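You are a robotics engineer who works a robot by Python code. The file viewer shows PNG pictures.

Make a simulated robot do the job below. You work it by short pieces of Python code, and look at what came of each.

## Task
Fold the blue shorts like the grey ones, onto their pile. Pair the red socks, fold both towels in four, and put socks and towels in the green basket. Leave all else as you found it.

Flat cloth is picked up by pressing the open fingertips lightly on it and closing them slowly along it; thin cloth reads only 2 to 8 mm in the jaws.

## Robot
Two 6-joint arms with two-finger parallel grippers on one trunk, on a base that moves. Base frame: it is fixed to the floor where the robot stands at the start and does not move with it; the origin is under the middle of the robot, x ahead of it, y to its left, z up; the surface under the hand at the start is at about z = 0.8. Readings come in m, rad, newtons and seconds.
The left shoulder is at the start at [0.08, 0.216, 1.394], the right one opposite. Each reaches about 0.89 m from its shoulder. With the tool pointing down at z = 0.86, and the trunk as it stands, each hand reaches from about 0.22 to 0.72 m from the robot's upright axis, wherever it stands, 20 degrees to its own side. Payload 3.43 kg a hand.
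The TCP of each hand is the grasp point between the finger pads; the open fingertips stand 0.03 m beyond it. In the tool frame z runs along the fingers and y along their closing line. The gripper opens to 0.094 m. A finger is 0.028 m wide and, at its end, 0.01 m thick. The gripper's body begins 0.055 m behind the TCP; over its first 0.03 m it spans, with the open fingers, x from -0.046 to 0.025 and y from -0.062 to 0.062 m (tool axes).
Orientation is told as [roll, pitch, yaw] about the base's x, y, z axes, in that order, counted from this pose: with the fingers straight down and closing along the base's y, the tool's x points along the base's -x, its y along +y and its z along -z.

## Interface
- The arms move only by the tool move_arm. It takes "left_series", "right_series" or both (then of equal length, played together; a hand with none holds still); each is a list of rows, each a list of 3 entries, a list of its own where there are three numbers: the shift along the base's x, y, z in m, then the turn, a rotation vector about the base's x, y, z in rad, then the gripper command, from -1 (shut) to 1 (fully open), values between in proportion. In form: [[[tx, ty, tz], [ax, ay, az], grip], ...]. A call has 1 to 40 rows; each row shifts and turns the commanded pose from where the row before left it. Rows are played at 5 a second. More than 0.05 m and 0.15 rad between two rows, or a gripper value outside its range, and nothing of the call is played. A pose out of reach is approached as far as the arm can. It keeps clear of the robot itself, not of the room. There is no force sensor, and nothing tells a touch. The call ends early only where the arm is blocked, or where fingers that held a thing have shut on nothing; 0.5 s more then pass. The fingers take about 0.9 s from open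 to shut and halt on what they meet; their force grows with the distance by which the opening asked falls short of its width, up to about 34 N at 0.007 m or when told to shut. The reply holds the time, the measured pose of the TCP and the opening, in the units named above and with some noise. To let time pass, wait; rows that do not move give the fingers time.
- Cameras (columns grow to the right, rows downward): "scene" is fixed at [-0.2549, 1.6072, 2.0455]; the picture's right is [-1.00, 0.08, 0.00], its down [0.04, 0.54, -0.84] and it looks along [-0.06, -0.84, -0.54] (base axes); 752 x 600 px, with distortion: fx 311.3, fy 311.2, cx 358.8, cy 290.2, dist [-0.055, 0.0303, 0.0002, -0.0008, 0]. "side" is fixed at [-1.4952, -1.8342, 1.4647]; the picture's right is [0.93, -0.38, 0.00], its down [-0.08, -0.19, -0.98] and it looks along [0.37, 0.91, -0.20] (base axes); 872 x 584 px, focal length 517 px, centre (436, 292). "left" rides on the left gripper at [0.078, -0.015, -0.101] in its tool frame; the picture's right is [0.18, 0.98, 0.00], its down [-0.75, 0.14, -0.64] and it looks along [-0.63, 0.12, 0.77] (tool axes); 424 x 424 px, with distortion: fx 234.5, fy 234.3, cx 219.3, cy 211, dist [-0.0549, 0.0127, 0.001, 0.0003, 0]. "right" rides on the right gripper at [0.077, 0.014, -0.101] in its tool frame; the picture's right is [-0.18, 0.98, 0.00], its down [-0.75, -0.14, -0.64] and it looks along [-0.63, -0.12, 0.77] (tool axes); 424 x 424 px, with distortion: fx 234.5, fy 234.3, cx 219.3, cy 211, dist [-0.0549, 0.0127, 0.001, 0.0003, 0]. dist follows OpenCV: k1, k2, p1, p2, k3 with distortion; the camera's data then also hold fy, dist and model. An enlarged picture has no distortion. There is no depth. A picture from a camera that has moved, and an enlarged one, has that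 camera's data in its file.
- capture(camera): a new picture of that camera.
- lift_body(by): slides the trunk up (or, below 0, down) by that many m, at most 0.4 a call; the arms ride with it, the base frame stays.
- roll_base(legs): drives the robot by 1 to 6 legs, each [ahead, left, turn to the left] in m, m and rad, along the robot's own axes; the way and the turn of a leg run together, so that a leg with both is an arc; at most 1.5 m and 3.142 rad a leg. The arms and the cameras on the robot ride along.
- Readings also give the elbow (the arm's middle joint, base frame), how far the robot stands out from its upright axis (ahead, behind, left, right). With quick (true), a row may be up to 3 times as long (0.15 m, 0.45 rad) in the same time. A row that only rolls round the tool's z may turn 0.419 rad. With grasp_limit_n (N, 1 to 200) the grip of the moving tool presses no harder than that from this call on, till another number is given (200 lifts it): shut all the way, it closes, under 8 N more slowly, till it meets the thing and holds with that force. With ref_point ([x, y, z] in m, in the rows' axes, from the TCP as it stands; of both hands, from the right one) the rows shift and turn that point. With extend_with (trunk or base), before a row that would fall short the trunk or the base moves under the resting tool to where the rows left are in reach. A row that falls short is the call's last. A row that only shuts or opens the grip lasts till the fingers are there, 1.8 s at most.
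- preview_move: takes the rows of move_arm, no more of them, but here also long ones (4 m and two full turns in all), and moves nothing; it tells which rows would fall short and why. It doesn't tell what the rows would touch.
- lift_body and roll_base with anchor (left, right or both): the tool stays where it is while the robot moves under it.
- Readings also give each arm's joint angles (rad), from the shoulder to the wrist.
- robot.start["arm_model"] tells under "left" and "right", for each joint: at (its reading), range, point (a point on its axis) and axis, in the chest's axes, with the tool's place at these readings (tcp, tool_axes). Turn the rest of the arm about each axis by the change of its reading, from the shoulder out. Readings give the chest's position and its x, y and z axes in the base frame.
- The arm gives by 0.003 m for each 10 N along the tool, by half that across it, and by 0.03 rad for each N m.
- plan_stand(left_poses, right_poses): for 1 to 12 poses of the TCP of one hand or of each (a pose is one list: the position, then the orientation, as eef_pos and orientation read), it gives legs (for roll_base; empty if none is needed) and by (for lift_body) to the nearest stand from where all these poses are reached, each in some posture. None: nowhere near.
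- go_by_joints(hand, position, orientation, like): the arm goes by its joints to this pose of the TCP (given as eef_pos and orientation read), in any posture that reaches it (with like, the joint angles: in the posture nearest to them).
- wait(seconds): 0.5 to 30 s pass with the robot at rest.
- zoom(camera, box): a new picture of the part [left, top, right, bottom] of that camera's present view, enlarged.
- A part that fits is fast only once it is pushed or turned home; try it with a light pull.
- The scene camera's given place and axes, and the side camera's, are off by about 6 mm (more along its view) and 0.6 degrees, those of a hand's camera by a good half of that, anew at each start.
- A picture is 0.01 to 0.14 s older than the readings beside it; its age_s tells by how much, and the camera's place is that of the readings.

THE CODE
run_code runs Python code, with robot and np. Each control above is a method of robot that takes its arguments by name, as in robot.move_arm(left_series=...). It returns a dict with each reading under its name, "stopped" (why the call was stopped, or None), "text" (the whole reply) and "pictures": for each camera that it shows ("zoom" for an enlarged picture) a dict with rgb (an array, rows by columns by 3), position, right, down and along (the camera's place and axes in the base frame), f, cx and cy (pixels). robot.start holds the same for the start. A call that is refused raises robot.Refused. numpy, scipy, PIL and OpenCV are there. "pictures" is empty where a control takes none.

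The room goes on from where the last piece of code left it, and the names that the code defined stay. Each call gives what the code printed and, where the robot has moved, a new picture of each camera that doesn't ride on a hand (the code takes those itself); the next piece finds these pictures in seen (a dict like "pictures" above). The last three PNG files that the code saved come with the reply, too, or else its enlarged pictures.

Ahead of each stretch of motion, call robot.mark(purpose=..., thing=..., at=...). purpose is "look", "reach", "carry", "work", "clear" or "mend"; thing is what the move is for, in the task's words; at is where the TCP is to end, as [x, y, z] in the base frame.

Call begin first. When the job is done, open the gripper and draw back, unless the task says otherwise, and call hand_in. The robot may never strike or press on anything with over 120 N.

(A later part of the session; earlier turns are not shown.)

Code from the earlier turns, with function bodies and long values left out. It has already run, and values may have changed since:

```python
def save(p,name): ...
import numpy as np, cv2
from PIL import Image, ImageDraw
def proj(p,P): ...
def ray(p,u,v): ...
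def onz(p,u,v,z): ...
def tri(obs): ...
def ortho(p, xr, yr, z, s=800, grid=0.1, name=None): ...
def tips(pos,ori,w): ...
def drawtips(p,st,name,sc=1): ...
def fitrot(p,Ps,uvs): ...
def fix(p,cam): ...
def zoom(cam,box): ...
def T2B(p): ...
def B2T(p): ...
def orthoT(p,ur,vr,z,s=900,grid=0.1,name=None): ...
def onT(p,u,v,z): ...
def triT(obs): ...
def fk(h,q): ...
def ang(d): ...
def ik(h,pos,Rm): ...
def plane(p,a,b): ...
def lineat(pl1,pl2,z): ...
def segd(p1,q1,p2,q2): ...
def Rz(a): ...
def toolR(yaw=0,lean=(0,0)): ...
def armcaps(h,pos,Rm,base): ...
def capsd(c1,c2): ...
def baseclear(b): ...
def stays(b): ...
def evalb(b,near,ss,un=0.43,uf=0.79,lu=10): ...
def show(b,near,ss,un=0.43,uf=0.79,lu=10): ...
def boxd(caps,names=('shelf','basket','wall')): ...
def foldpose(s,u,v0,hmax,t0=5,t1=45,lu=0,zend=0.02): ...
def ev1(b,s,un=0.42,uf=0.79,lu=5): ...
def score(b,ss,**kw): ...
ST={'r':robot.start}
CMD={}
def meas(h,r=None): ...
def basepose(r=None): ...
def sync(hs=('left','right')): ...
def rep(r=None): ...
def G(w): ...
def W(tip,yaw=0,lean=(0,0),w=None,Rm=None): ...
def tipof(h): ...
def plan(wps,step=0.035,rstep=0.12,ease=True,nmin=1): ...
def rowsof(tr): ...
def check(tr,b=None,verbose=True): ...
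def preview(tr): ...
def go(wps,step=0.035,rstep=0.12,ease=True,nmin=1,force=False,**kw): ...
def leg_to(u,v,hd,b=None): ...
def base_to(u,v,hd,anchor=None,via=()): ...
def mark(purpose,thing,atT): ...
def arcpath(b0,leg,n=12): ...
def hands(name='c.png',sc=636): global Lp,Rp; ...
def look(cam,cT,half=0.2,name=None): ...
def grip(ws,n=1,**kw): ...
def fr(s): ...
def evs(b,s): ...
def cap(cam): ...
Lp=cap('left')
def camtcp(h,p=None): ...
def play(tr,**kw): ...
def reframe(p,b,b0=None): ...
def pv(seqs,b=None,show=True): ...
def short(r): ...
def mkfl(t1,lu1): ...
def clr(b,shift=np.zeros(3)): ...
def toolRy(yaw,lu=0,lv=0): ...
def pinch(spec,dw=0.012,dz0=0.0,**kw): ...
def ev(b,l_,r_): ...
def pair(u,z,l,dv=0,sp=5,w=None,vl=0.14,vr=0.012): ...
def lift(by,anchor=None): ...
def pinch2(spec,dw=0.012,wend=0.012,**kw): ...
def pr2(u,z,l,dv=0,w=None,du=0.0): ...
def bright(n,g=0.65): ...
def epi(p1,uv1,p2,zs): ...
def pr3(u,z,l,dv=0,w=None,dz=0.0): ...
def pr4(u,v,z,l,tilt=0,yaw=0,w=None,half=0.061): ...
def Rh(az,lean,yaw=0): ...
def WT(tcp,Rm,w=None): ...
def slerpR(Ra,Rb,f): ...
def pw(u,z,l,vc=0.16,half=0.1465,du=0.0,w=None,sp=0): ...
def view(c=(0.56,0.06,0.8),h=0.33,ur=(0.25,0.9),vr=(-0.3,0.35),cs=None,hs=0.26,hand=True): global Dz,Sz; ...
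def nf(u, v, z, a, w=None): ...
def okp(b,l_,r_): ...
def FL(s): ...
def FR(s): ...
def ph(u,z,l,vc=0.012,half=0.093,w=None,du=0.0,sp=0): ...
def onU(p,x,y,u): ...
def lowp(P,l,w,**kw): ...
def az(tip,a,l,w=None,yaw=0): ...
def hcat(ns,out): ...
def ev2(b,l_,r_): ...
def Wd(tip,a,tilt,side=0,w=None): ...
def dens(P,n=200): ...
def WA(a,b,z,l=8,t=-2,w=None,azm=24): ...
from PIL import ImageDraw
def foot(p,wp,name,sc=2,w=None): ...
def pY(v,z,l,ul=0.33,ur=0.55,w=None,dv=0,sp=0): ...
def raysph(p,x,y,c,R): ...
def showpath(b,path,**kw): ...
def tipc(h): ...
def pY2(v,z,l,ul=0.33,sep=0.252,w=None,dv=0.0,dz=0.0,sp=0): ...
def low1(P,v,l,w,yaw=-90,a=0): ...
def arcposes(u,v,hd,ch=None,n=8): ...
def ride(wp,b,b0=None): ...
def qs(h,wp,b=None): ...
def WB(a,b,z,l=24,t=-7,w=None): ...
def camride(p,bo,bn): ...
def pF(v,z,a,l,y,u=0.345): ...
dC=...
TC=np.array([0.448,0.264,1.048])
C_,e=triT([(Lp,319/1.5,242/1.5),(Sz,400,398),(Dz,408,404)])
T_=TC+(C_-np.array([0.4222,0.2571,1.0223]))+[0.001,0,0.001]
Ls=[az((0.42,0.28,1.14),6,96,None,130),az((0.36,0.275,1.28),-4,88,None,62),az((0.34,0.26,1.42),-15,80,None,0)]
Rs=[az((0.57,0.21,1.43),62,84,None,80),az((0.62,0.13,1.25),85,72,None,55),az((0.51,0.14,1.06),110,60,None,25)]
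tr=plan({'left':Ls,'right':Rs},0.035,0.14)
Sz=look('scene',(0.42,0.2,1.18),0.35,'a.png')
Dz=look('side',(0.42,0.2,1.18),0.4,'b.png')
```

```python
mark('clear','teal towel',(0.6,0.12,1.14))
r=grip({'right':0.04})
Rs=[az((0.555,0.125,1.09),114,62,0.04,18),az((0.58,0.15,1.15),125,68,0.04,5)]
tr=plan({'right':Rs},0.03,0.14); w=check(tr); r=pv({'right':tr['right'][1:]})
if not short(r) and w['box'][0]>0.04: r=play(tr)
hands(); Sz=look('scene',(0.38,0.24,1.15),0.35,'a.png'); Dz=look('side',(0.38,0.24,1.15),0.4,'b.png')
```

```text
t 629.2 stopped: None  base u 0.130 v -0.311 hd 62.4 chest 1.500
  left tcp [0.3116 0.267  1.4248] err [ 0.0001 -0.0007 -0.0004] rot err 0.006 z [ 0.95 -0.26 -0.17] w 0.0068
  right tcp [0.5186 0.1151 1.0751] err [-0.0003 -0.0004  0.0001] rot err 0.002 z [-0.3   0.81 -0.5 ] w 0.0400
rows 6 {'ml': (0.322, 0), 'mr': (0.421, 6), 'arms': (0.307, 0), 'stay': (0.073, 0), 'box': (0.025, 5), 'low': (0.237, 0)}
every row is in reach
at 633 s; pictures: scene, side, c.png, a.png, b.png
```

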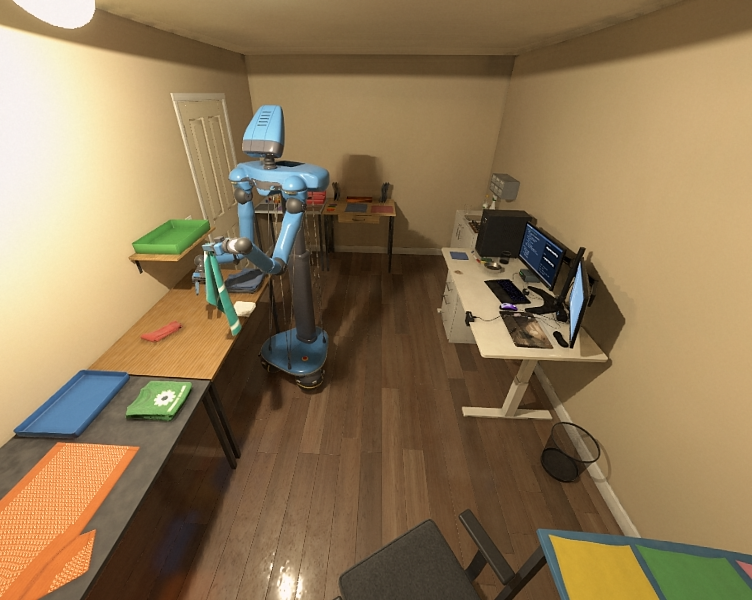

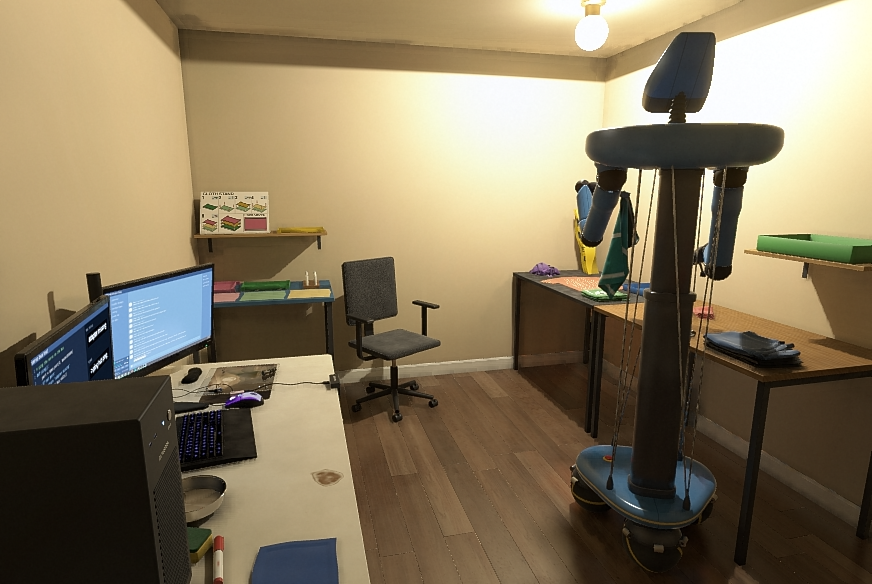

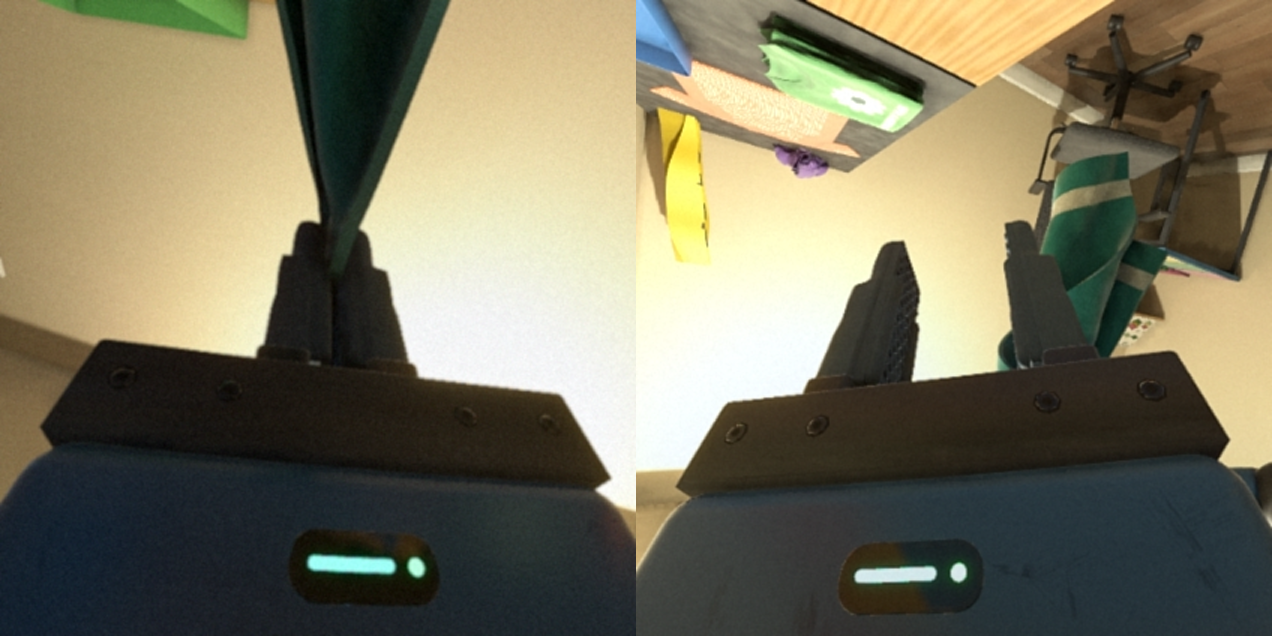

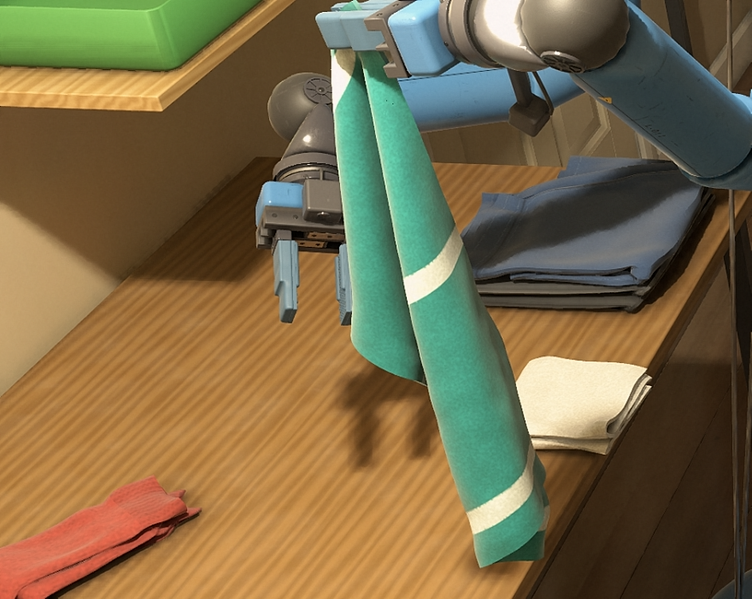

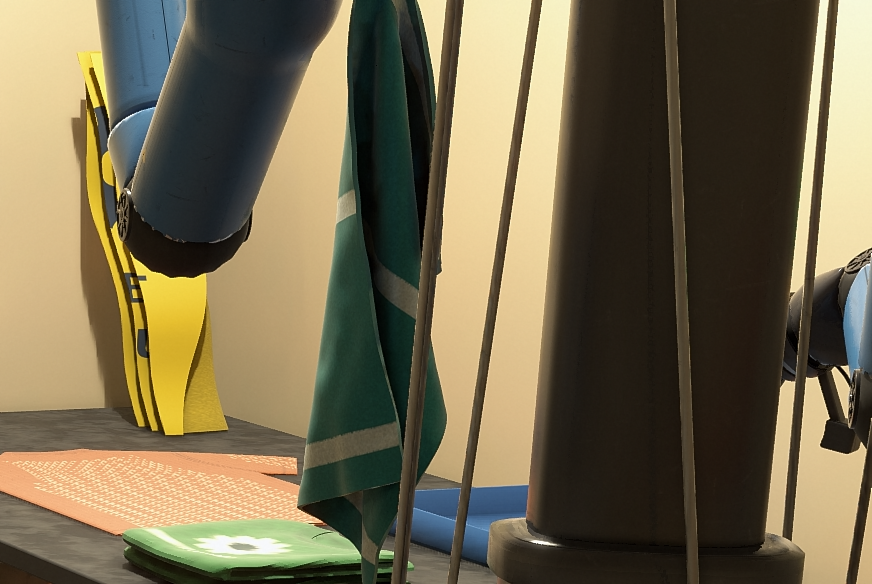

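```python
ST['r']=robot.wait(seconds=6)
hands(); Sz=look('scene',(0.35,0.25,1.2),0.25,'a.png'); Dz=look('side',(0.35,0.25,1.2),0.28,'b.png'); bright('b.png',0.6)
```

```text
at 642 s; pictures: scene, side, c.png, a.png, b.png
```

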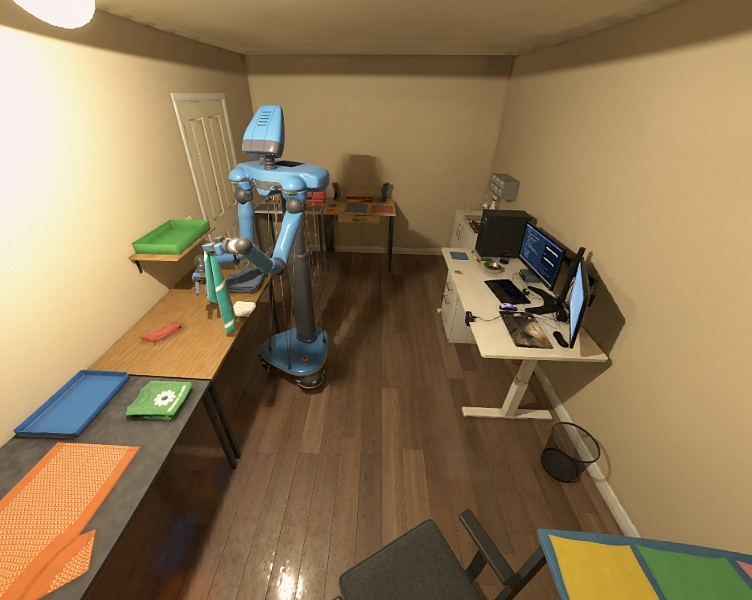

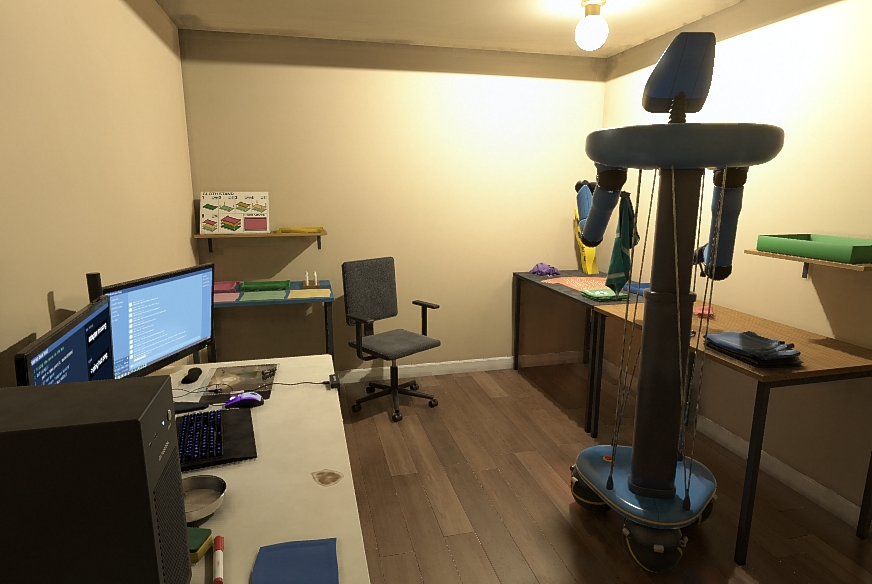

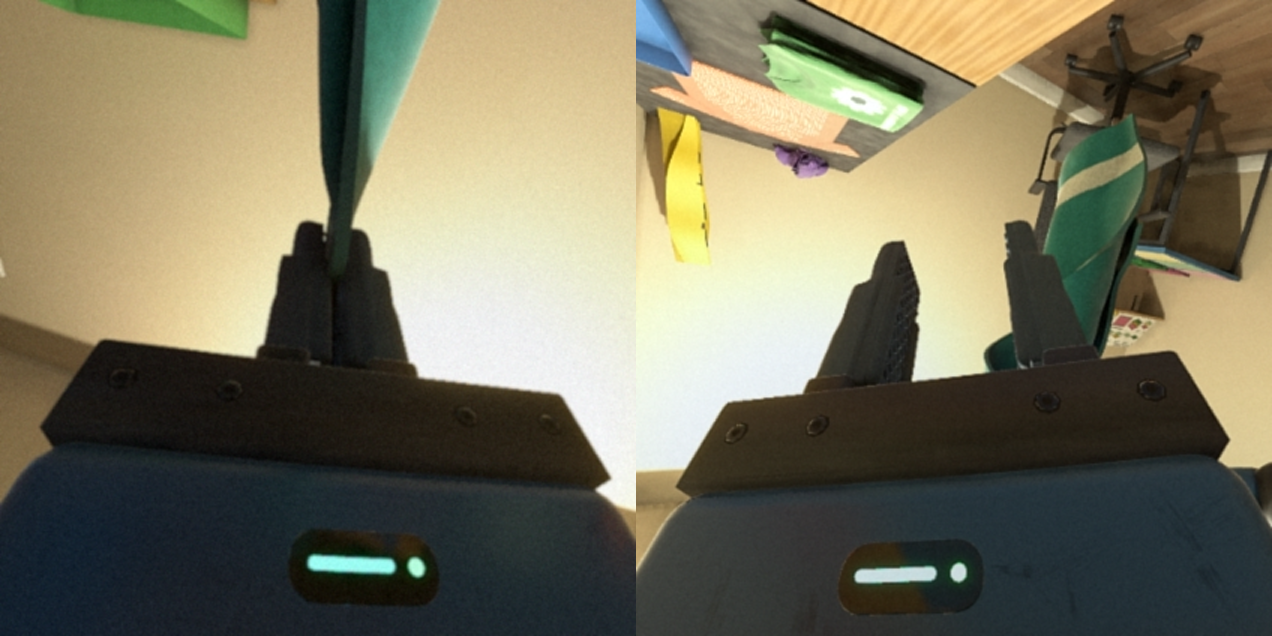

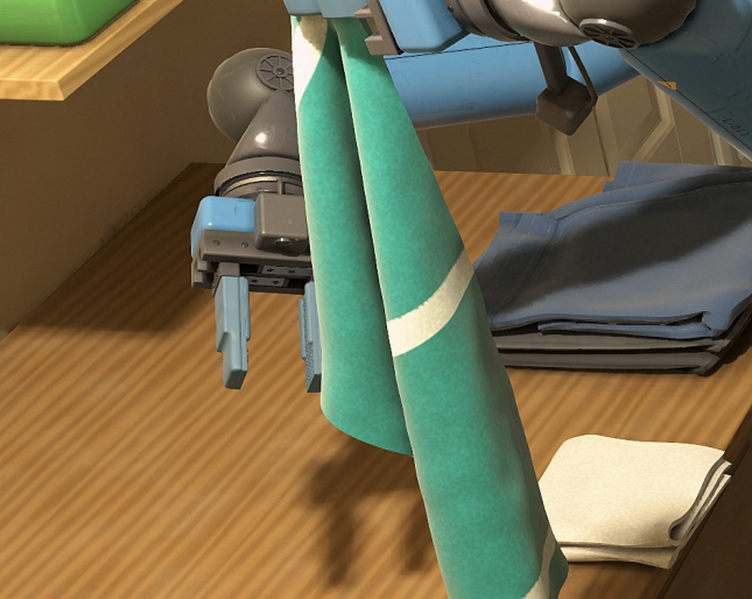

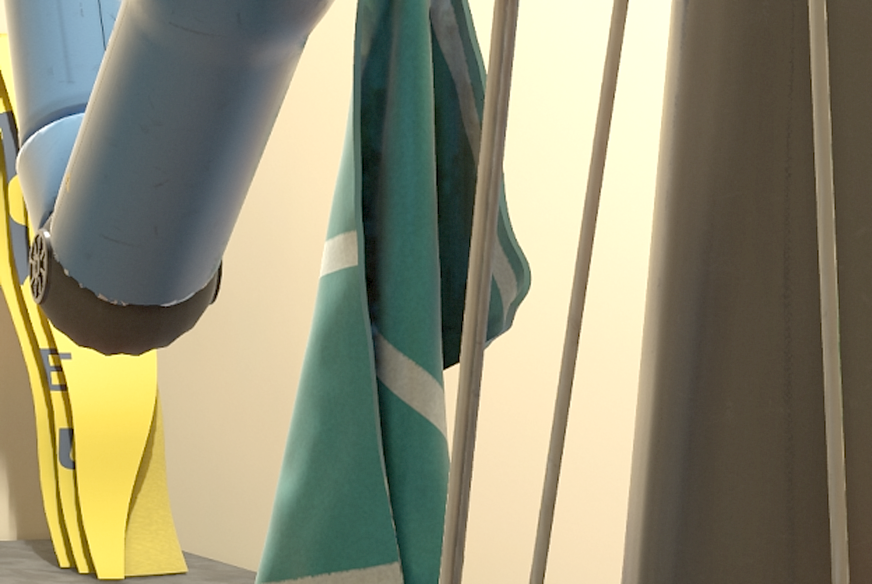

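```python
def onV(p,x,y,v):
    o=B2T(p['position']); a=onT(p,x,y,1.0); d=a-o; return o+d*(v-o[1])/d[1]
print([onV(Dz,515,320,v) for v in (0.16,0.2,0.24)])
Rs=[az((0.48,0.125,1.13),114,70,0.04,12),az((0.44,0.12,1.205),118,79,0.04,0)]
tr=plan({'right':Rs},0.03,0.14); w=check(tr); r=pv({'right':tr['right'][1:]}); print(qs('right',Rs[-1]))
if not short(r) and w['box'][0]>0.04:
    mark('reach','teal towel',(0.39,0.2,1.19)); r=play(tr)
hands(); Sz=look('scene',(0.38,0.21,1.2),0.16,'a.png'); Dz=look('side',(0.38,0.21,1.2),0.14,'b.png'); bright('b.png',0.6)
```

```text
[array([0.3405, 0.16  , 1.1931]), array([0.3695, 0.2   , 1.1881]), array([0.3986, 0.24  , 1.1831])]
rows 7 {'ml': (0.322, 0), 'mr': (0.47, 7), 'arms': (0.246, 7), 'stay': (0.053, 7), 'box': (0.113, 0), 'low': (0.237, 0)}
every row is in reach
(array([-0.16, -0.05,  2.1 ,  1.18,  1.28, -0.99]), 0.47, 0.406)
t 643.7 stopped: None  base u 0.130 v -0.311 hd 62.4 chest 1.500
  left tcp [0.3115 0.267  1.4249] err [ 0.     -0.0007 -0.0003] rot err 0.004 z [ 0.95 -0.26 -0.17] w 0.0068
  right tcp [0.4527 0.0936 1.2116] err [-0.0011 -0.0004  0.0009] rot err 0.005 z [-0.46  0.87 -0.19] w 0.0400
at 644 s; pictures: scene, side, c.png, a.png, b.png
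```

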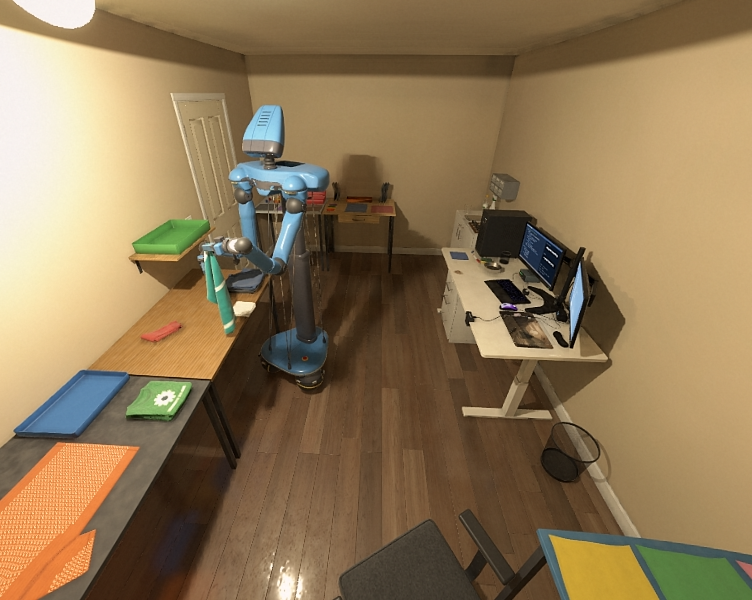

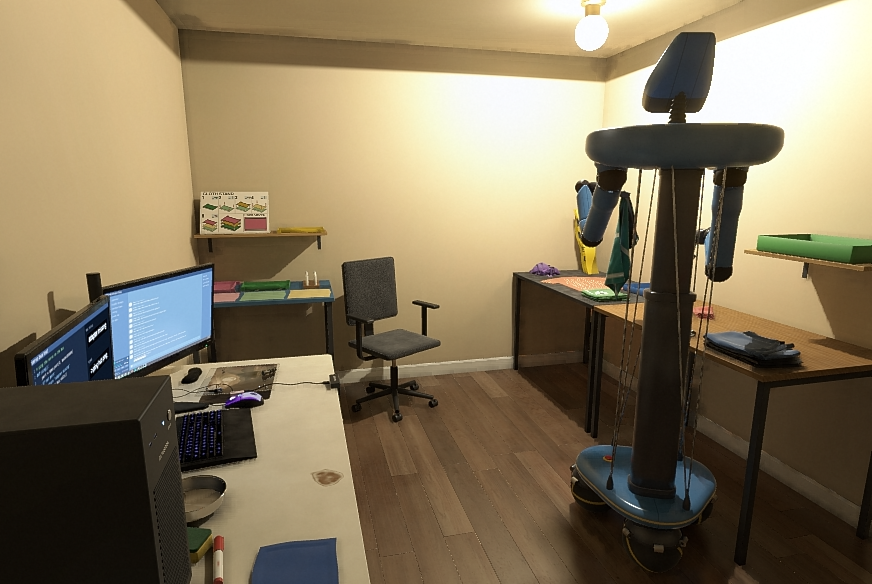

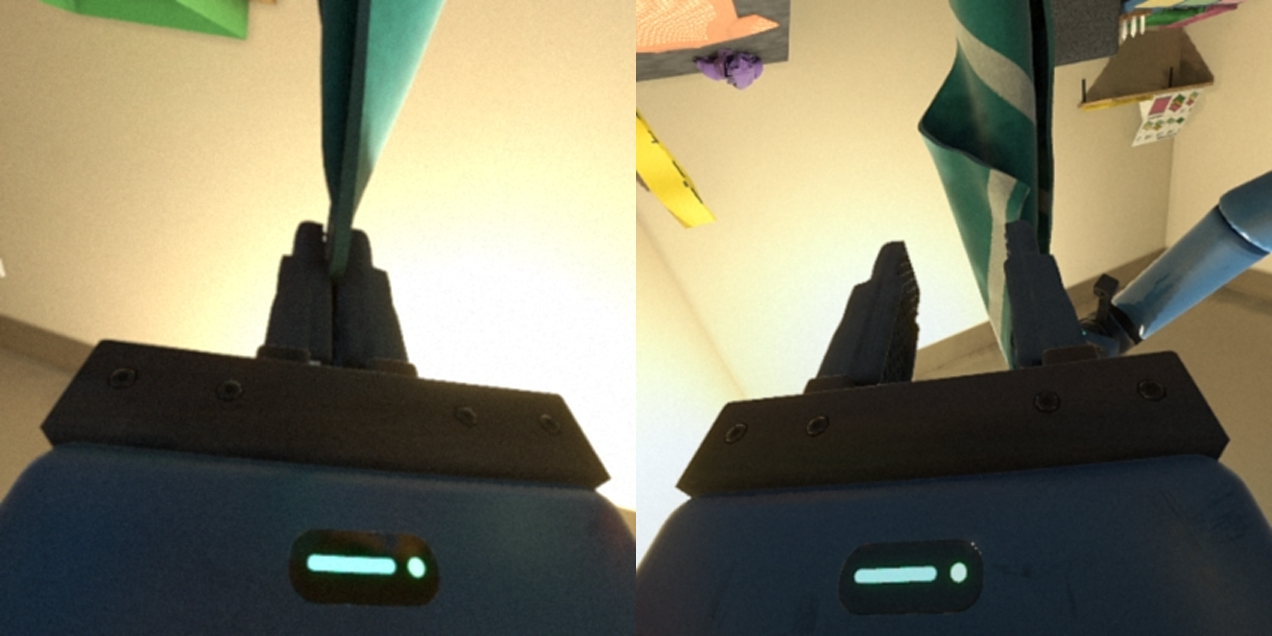

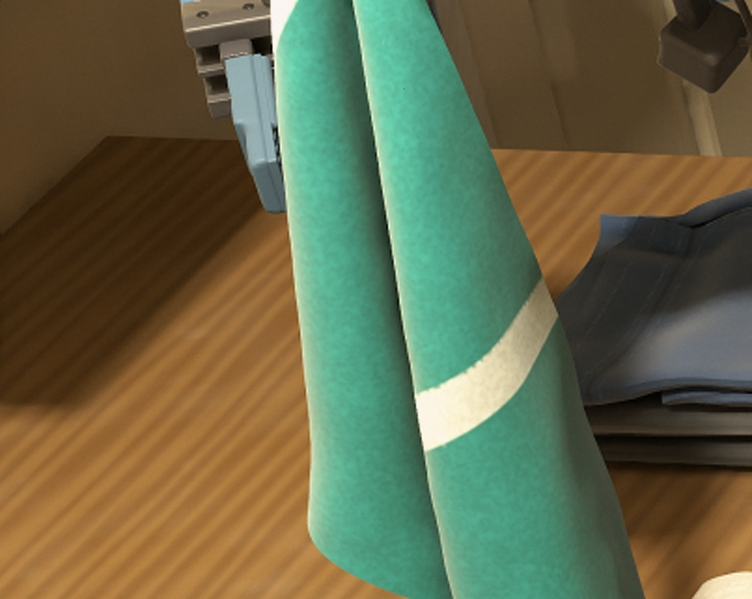

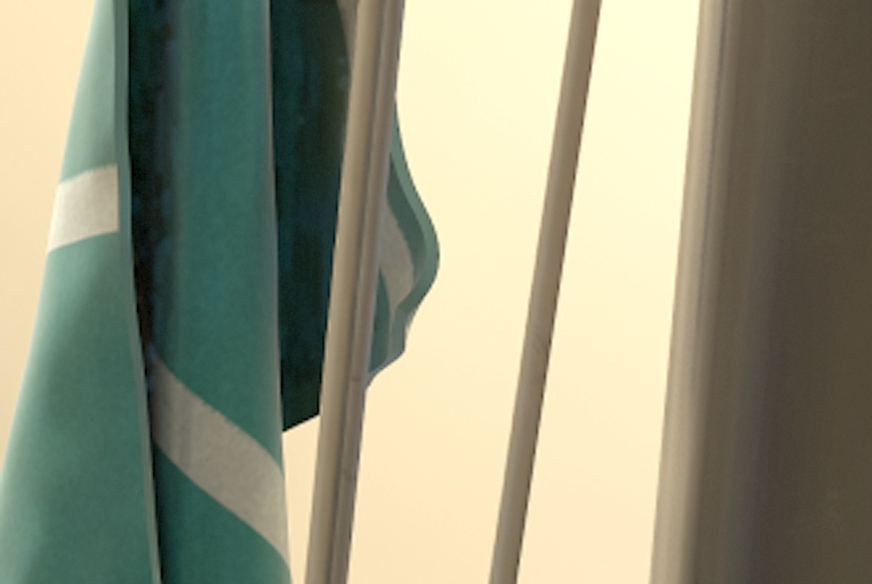

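```python
Rz1=zoom('right',[175,55,295,175]); Dz=look('side',(0.36,0.2,1.19),0.07,'b.png'); bright('b.png',0.55); Sz=look('scene',(0.38,0.21,1.2),0.16)
Image.fromarray(cv2.resize(Rz1['rgb'],(848,848),interpolation=cv2.INTER_CUBIC)).save('a.png'); bright('a.png',0.6)
```

```text
at 644 s; pictures: b.png, a.png
```

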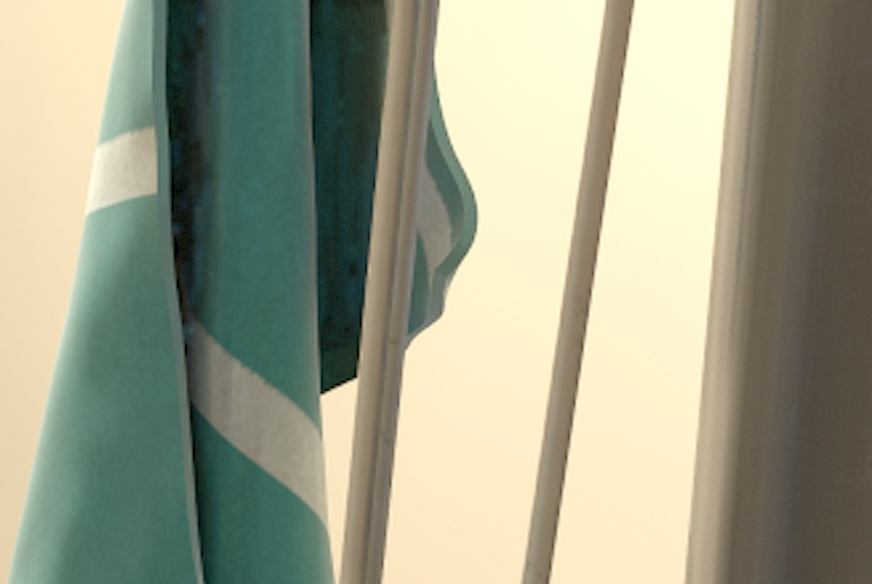

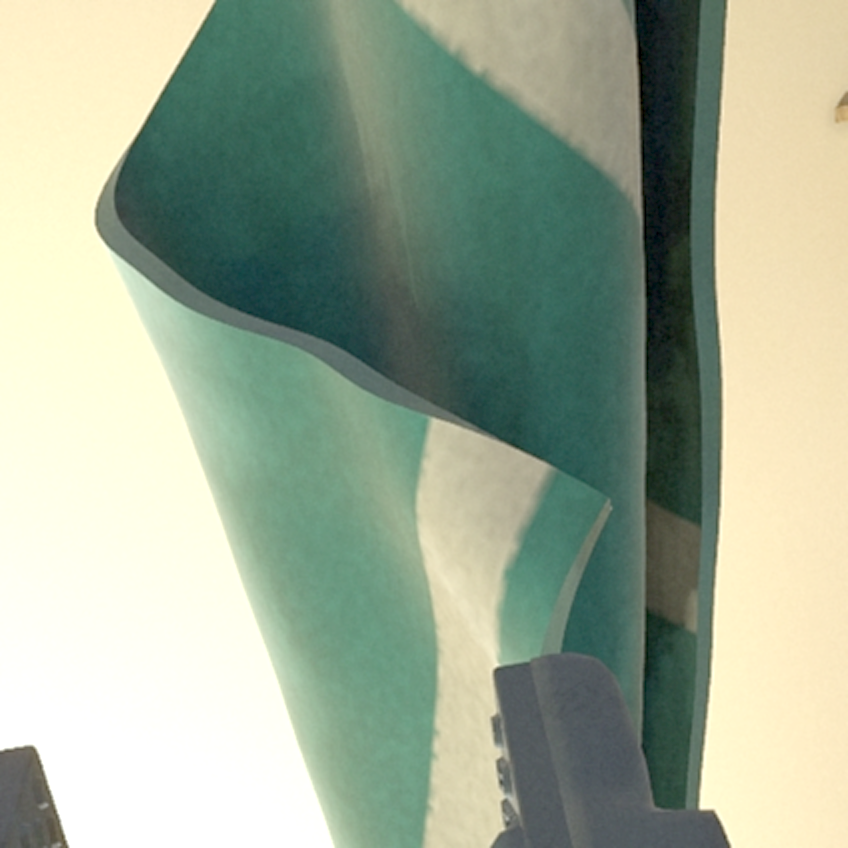

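```python
print('D',triT([(Rz1,611/2,503/2),(Dz,437,268)]),triT([(Rz1,611/2,503/2),(Dz,432,285)]))
eD=dens([(432,110),(455,160),(472,205),(468,240),(445,265),(436,280),(440,315),(410,335),(360,375),(322,393)],150)
for q in [(611,503),(580,570),(555,645),(553,466),(430,413),(320,350),(200,300),(103,220)]:
    res=[triT([(Rz1,q[0]/2,q[1]/2),(Dz,*e)]) for e in eD]; i=int(np.argmin([r[1][0] for r in res])); print(q,eD[i].round(0),res[i][0],res[i][1][0])
print('fold',triT([(Rz1,103/2,220/2),(Sz,312,535)]))
```

```text
D (array([0.3534, 0.1916, 1.1981]), array([0.0005, 0.0005])) (array([0.3528, 0.1916, 1.1954]), array([0.0022, 0.0022]))
(611, 503) [441. 271.] [0.3541 0.1903 1.1974] 0.0001
(580, 570) [463. 245.] [0.3608 0.1898 1.2054] 0.0001
(555, 645) [471. 210.] [0.3647 0.1925 1.2157] 0.0001
(553, 466) [437. 287.] [0.3585 0.1979 1.1917] 0.0001
(430, 413) [440. 314.] [0.3701 0.2114 1.1818] 0.0001
(320, 350) [406. 338.] [0.3753 0.2345 1.1717] 0.0001
(200, 300) [381. 358.] [0.3841 0.2586 1.1622] 0.0001
(103, 220) [322. 393.] [0.3864 0.2909 1.1474] 0.0
fold (array([0.3824, 0.2962, 1.1464]), array([0.0021, 0.0021]))
at 644 s; pictures: none, as the robot has not moved
```

```python
aD,lD=70,68; dD=Rh(aD,lD)[:,2]; TD=np.array([0.375,0.223,1.199])
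Rs=[az((0.395,0.135,1.215),94,73,0.038,0),az(TD-0.065*dD,aD,lD,0.036,0)]
tr=plan({'right':Rs},0.03,0.14); w=check(tr); r=pv({'right':tr['right'][1:]+[az(TD,aD,lD,0.036,0)]}); print(qs('right',Rs[-1]),ev2(basepose(),CMD['left'],az(TD,aD,lD,0.036,0)))
if not short(r) and w['arms'][0]>0.03:
    mark('reach','teal towel',TD-0.03*dD); r=play(tr)
hands(); Sz=look('scene',(0.36,0.2,1.2),0.12,'a.png'); Dz=look('side',(0.36,0.2,1.2),0.1,'b.png'); bright('b.png',0.6)
```

```text
rows 8 {'ml': (0.322, 0), 'mr': (0.215, 5), 'arms': (0.135, 8), 'stay': (0.037, 8), 'box': (0.156, 0), 'low': (0.274, 6)}
every row is in reach
(array([ 0.74,  0.02,  2.24, -0.6 ,  1.21,  0.49]), 0.32, 0.364) {'m': (0.32, 0.53), 'arms': 0.147, 'stay': (0.207, 0.052), 'box': (0.561, 0.332), 'low': (0.466, 0.207)}
t 646.1 stopped: None  base u 0.130 v -0.311 hd 62.4 chest 1.500
  left tcp [0.3112 0.2674 1.4252] err [-0.0002 -0.0002 -0.    ] rot err 0.004 z [ 0.95 -0.26 -0.17] w 0.0068
  right tcp [0.344  0.1393 1.2347] err [-0.0009 -0.001   0.0001] rot err 0.004 z [ 0.32  0.87 -0.37] w 0.0372
at 648 s; pictures: scene, side, c.png, a.png, b.png
```

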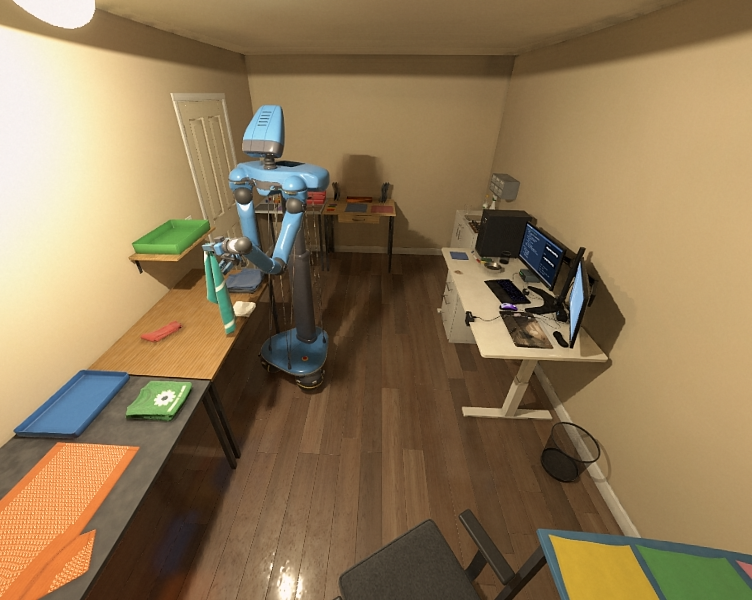

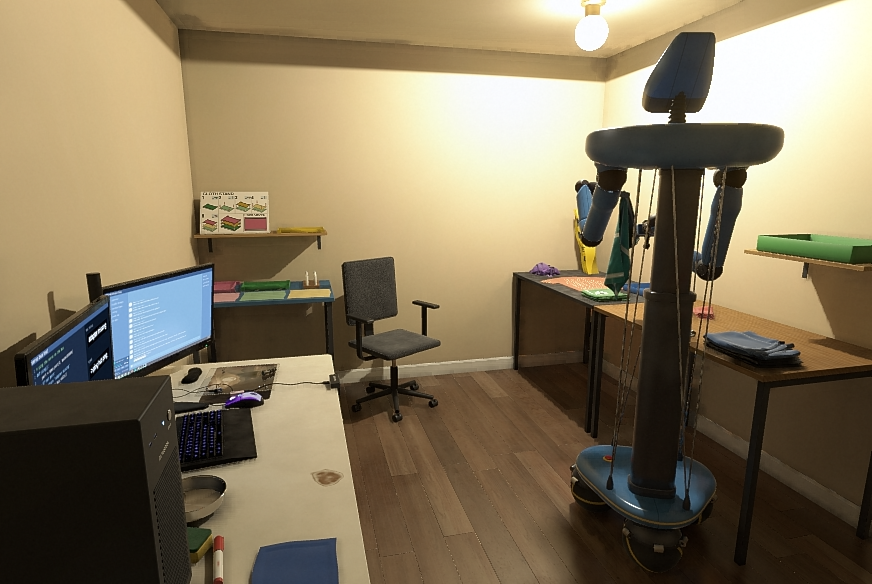

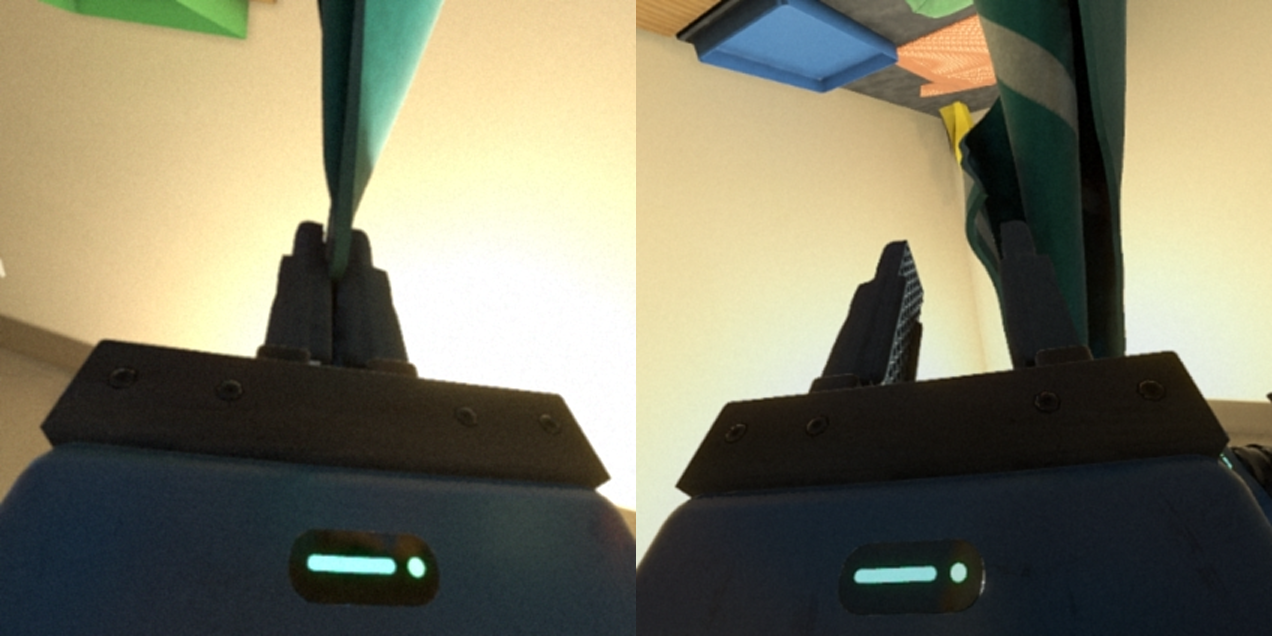

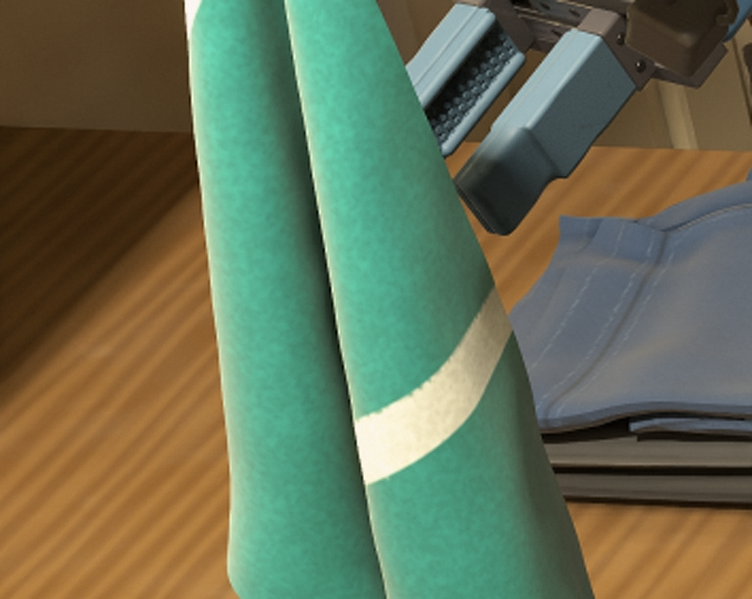

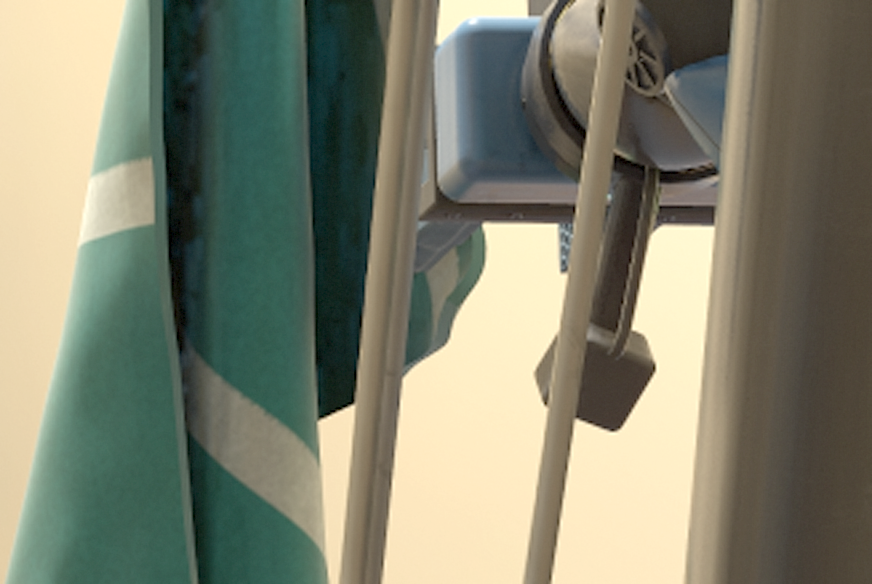

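```python
Rz2=zoom('right',[180,90,290,200])
im=Image.fromarray(cv2.resize(Rz2['rgb'],None,fx=2,fy=2,interpolation=cv2.INTER_CUBIC)); im.save('a.png'); bright('a.png',0.5); im=Image.open('a.png').convert('RGB'); d=ImageDraw.Draw(im)
for P in [(0.3541,0.1903,1.1974),(0.3608,0.1898,1.2054),(0.3647,0.1925,1.2157),(0.3701,0.2114,1.1818)]:
    x,y=np.array(proj(Rz2,T2B(np.array(P))))[:2]*2; d.ellipse([x-5,y-5,x+5,y+5],outline=(255,0,0)); print(np.round(CMD['right'][1].T@(np.array(P)-tipc('right')),4))
im.save('a.png')
```

```text
[0.0157 0.0085 0.0305]
[0.0076 0.002  0.0292]
[-0.0034 -0.0008  0.0289]
[0.0207 0.0006 0.0598]
at 648 s; pictures: a.png
```

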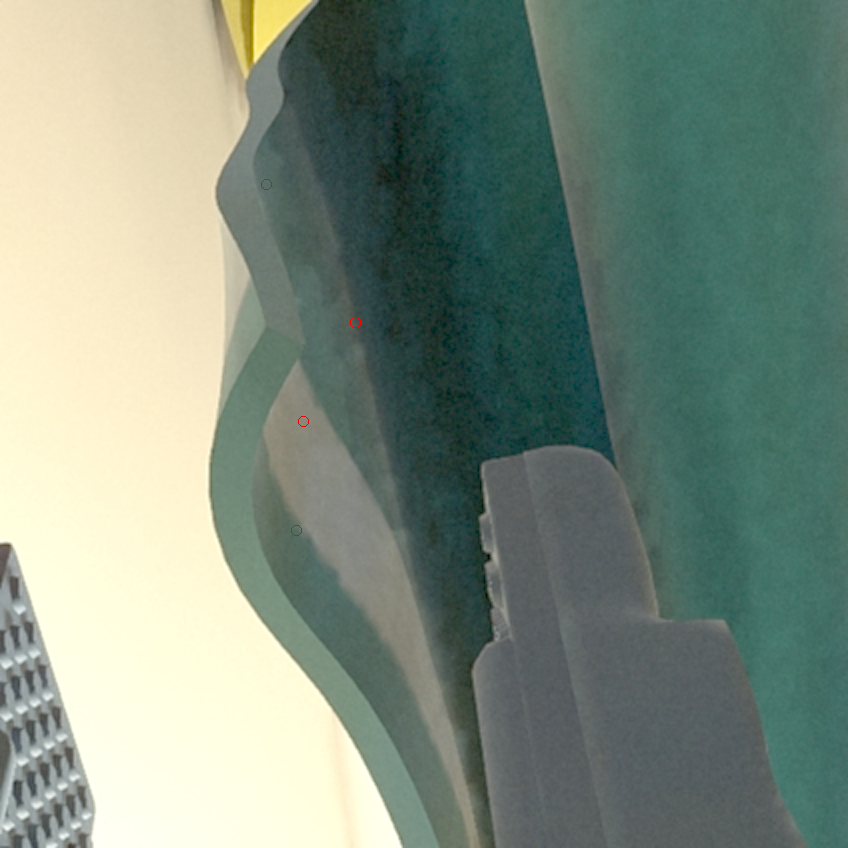

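```python
T_=TD-0.003*Rh(aD,lD)[:,1]+0.002*dD
r=go({'right':[az(T_-0.03*dD,aD,lD,0.036,0),az(T_,aD,lD,0.03,0)]},step=0.022)
Rp0=cap('right')
r=grip({'right':0.0})
hands(); Sz=look('scene',(0.36,0.2,1.2),0.12,'a.png'); Dz=look('side',(0.36,0.2,1.2),0.1,'b.png'); bright('b.png',0.6)
```

```text
rows 5 {'ml': (0.322, 0), 'mr': (0.323, 0), 'arms': (0.135, 0), 'stay': (0.037, 0), 'box': (0.331, 0), 'low': (0.276, 0)}
t 648.9 stopped: None  base u 0.130 v -0.311 hd 62.4 chest 1.500
  left tcp [0.3114 0.2679 1.4251] err [-0.0001  0.0002 -0.0001] rot err 0.004 z [ 0.95 -0.26 -0.17] w 0.0068
  right tcp [0.3681 0.1974 1.2098] err [-0.0008 -0.0002  0.0003] rot err 0.002 z [ 0.32  0.87 -0.37] w 0.0300
t 650.5 stopped: None  base u 0.130 v -0.311 hd 62.4 chest 1.500
  left tcp [0.3113 0.2676 1.4252] err [-0.0001 -0.0001 -0.    ] rot err 0.004 z [ 0.95 -0.26 -0.17] w 0.0068
  right tcp [0.3679 0.1971 1.2097] err [-0.001  -0.0004  0.0002] rot err 0.002 z [ 0.32  0.87 -0.37] w 0.0072
at 654 s; pictures: scene, side, c.png, a.png, b.png
```

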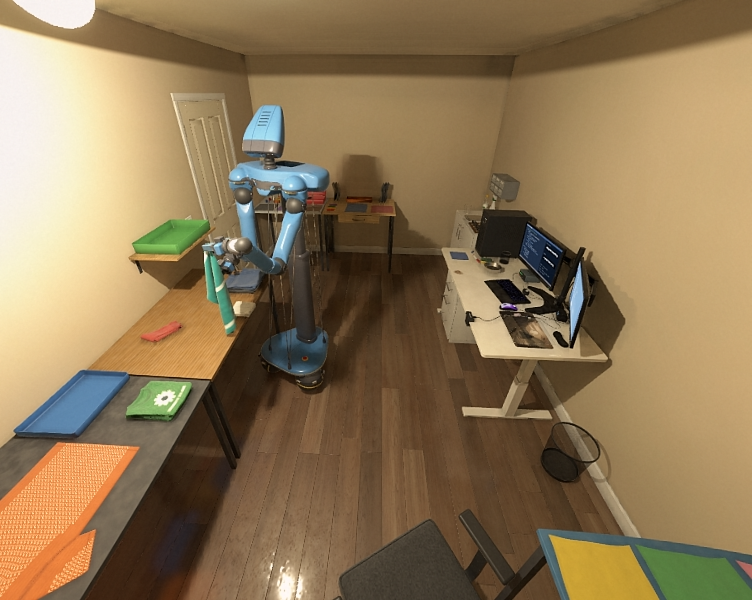

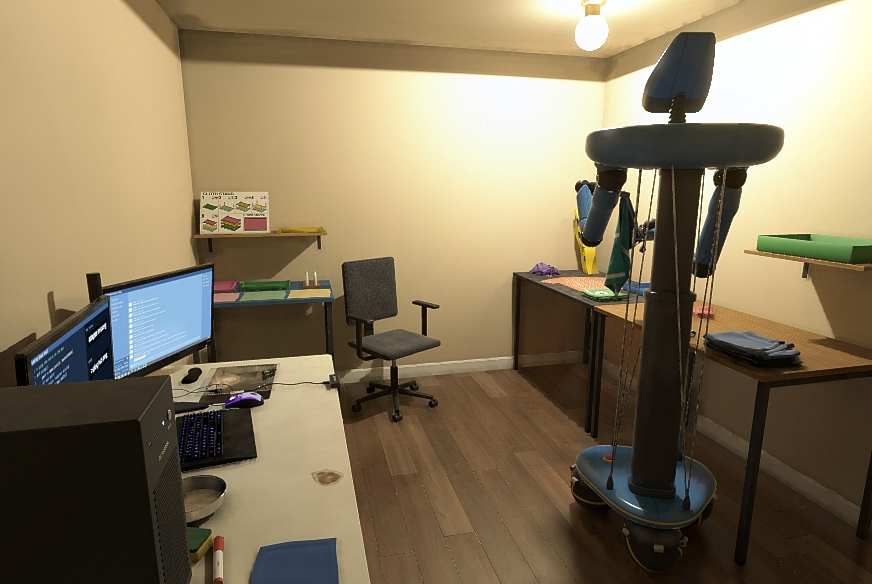

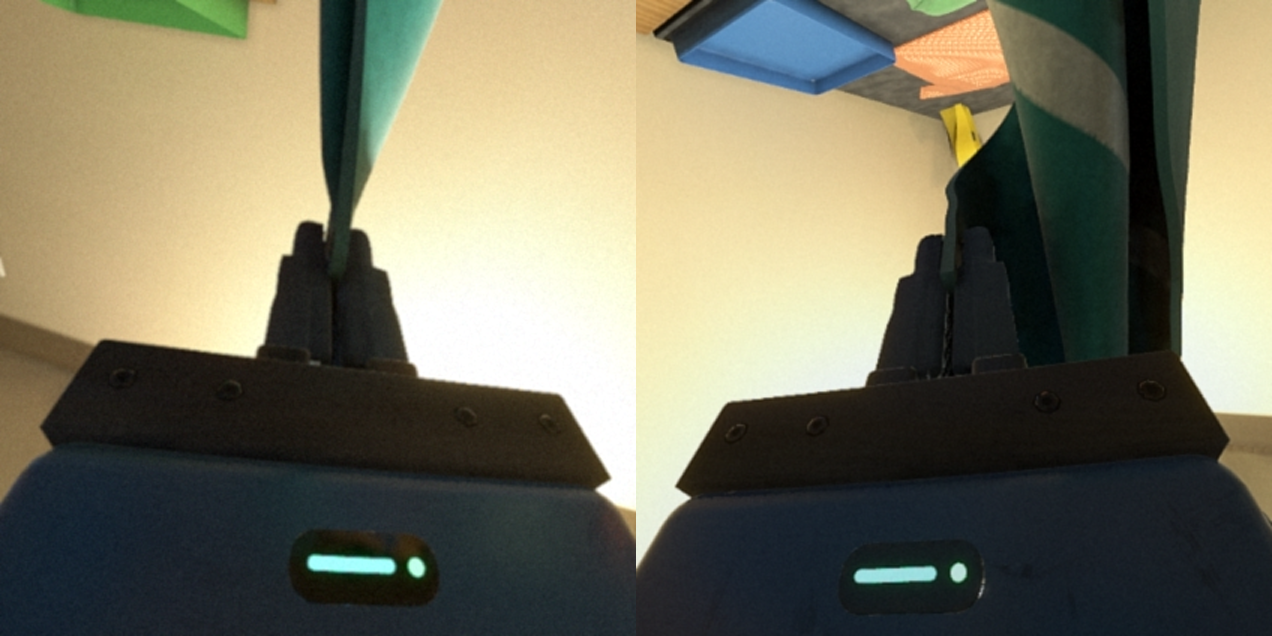

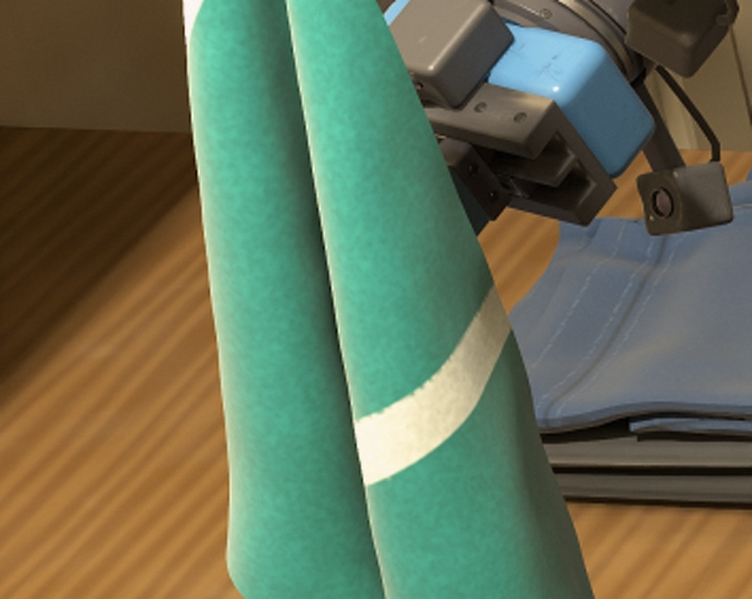

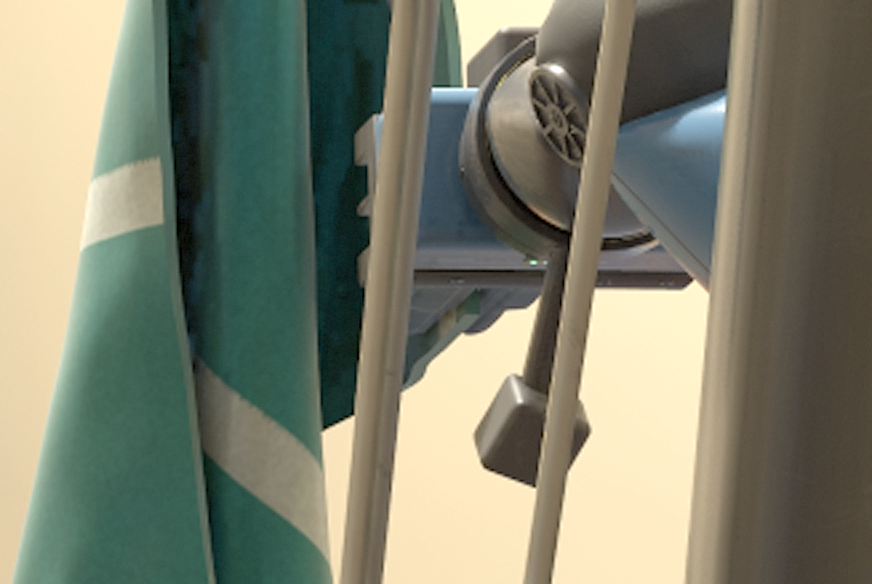

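```python
l0,r0=tipc('left'),tipc('right')
le=az((0.355,0.20,1.31),8,94,None,0); re=pY(0.20,1.287,64,0.33,0.577)[1]
lt=np.array([0.355,0.20,1.31]); rt=np.array([0.577,0.20,1.287]); rel0=r0-l0; rel1=rt-lt
Ls=[];Rs=[]
for f in (0.33,0.66,1.0):
    rel=rel0*(1-f)+rel1*f; rel*= (0.222 if f==1 else 0.212)/np.linalg.norm(rel)
    l=l0+(lt-l0)*f
    Ls.append(W(l,Rm=slerpR(CMD['left'][1],le[1],f))); Rs.append(W(l+rel,Rm=slerpR(CMD['right'][1],re[1],f)))
tr=plan({'left':Ls,'right':Rs},0.028,0.12); w=check(tr); r=pv({h:tr[h][1:] for h in tr})
if not short(r) and w['arms'][0]>0.03:
    mark('work','teal towel',(0.326,0.196,1.308)); r=play(tr)
hands(); Sz=look('scene',(0.46,0.2,1.08),0.34,'a.png'); Dz=look('side',(0.42,0.2,1.08),0.4,'b.png')
```

```text
rows 16 {'ml': (0.322, 0), 'mr': (0.45, 9), 'arms': (0.144, 4), 'stay': (0.052, 0), 'box': (0.184, 16), 'low': (0.278, 4)}
every row is in reach
t 660.8 stopped: None  base u 0.130 v -0.311 hd 62.4 chest 1.500
  left tcp [0.3253 0.1955 1.3083] err [-0.0001 -0.0004  0.0004] rot err 0.005 z [0.99 0.13 0.07] w 0.0068
  right tcp [0.5751 0.1721 1.3002] err [-0.0007 -0.0009 -0.0001] rot err 0.004 z [-0.    0.9  -0.44] w 0.0068
at 664 s; pictures: scene, side, c.png, a.png, b.png
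```

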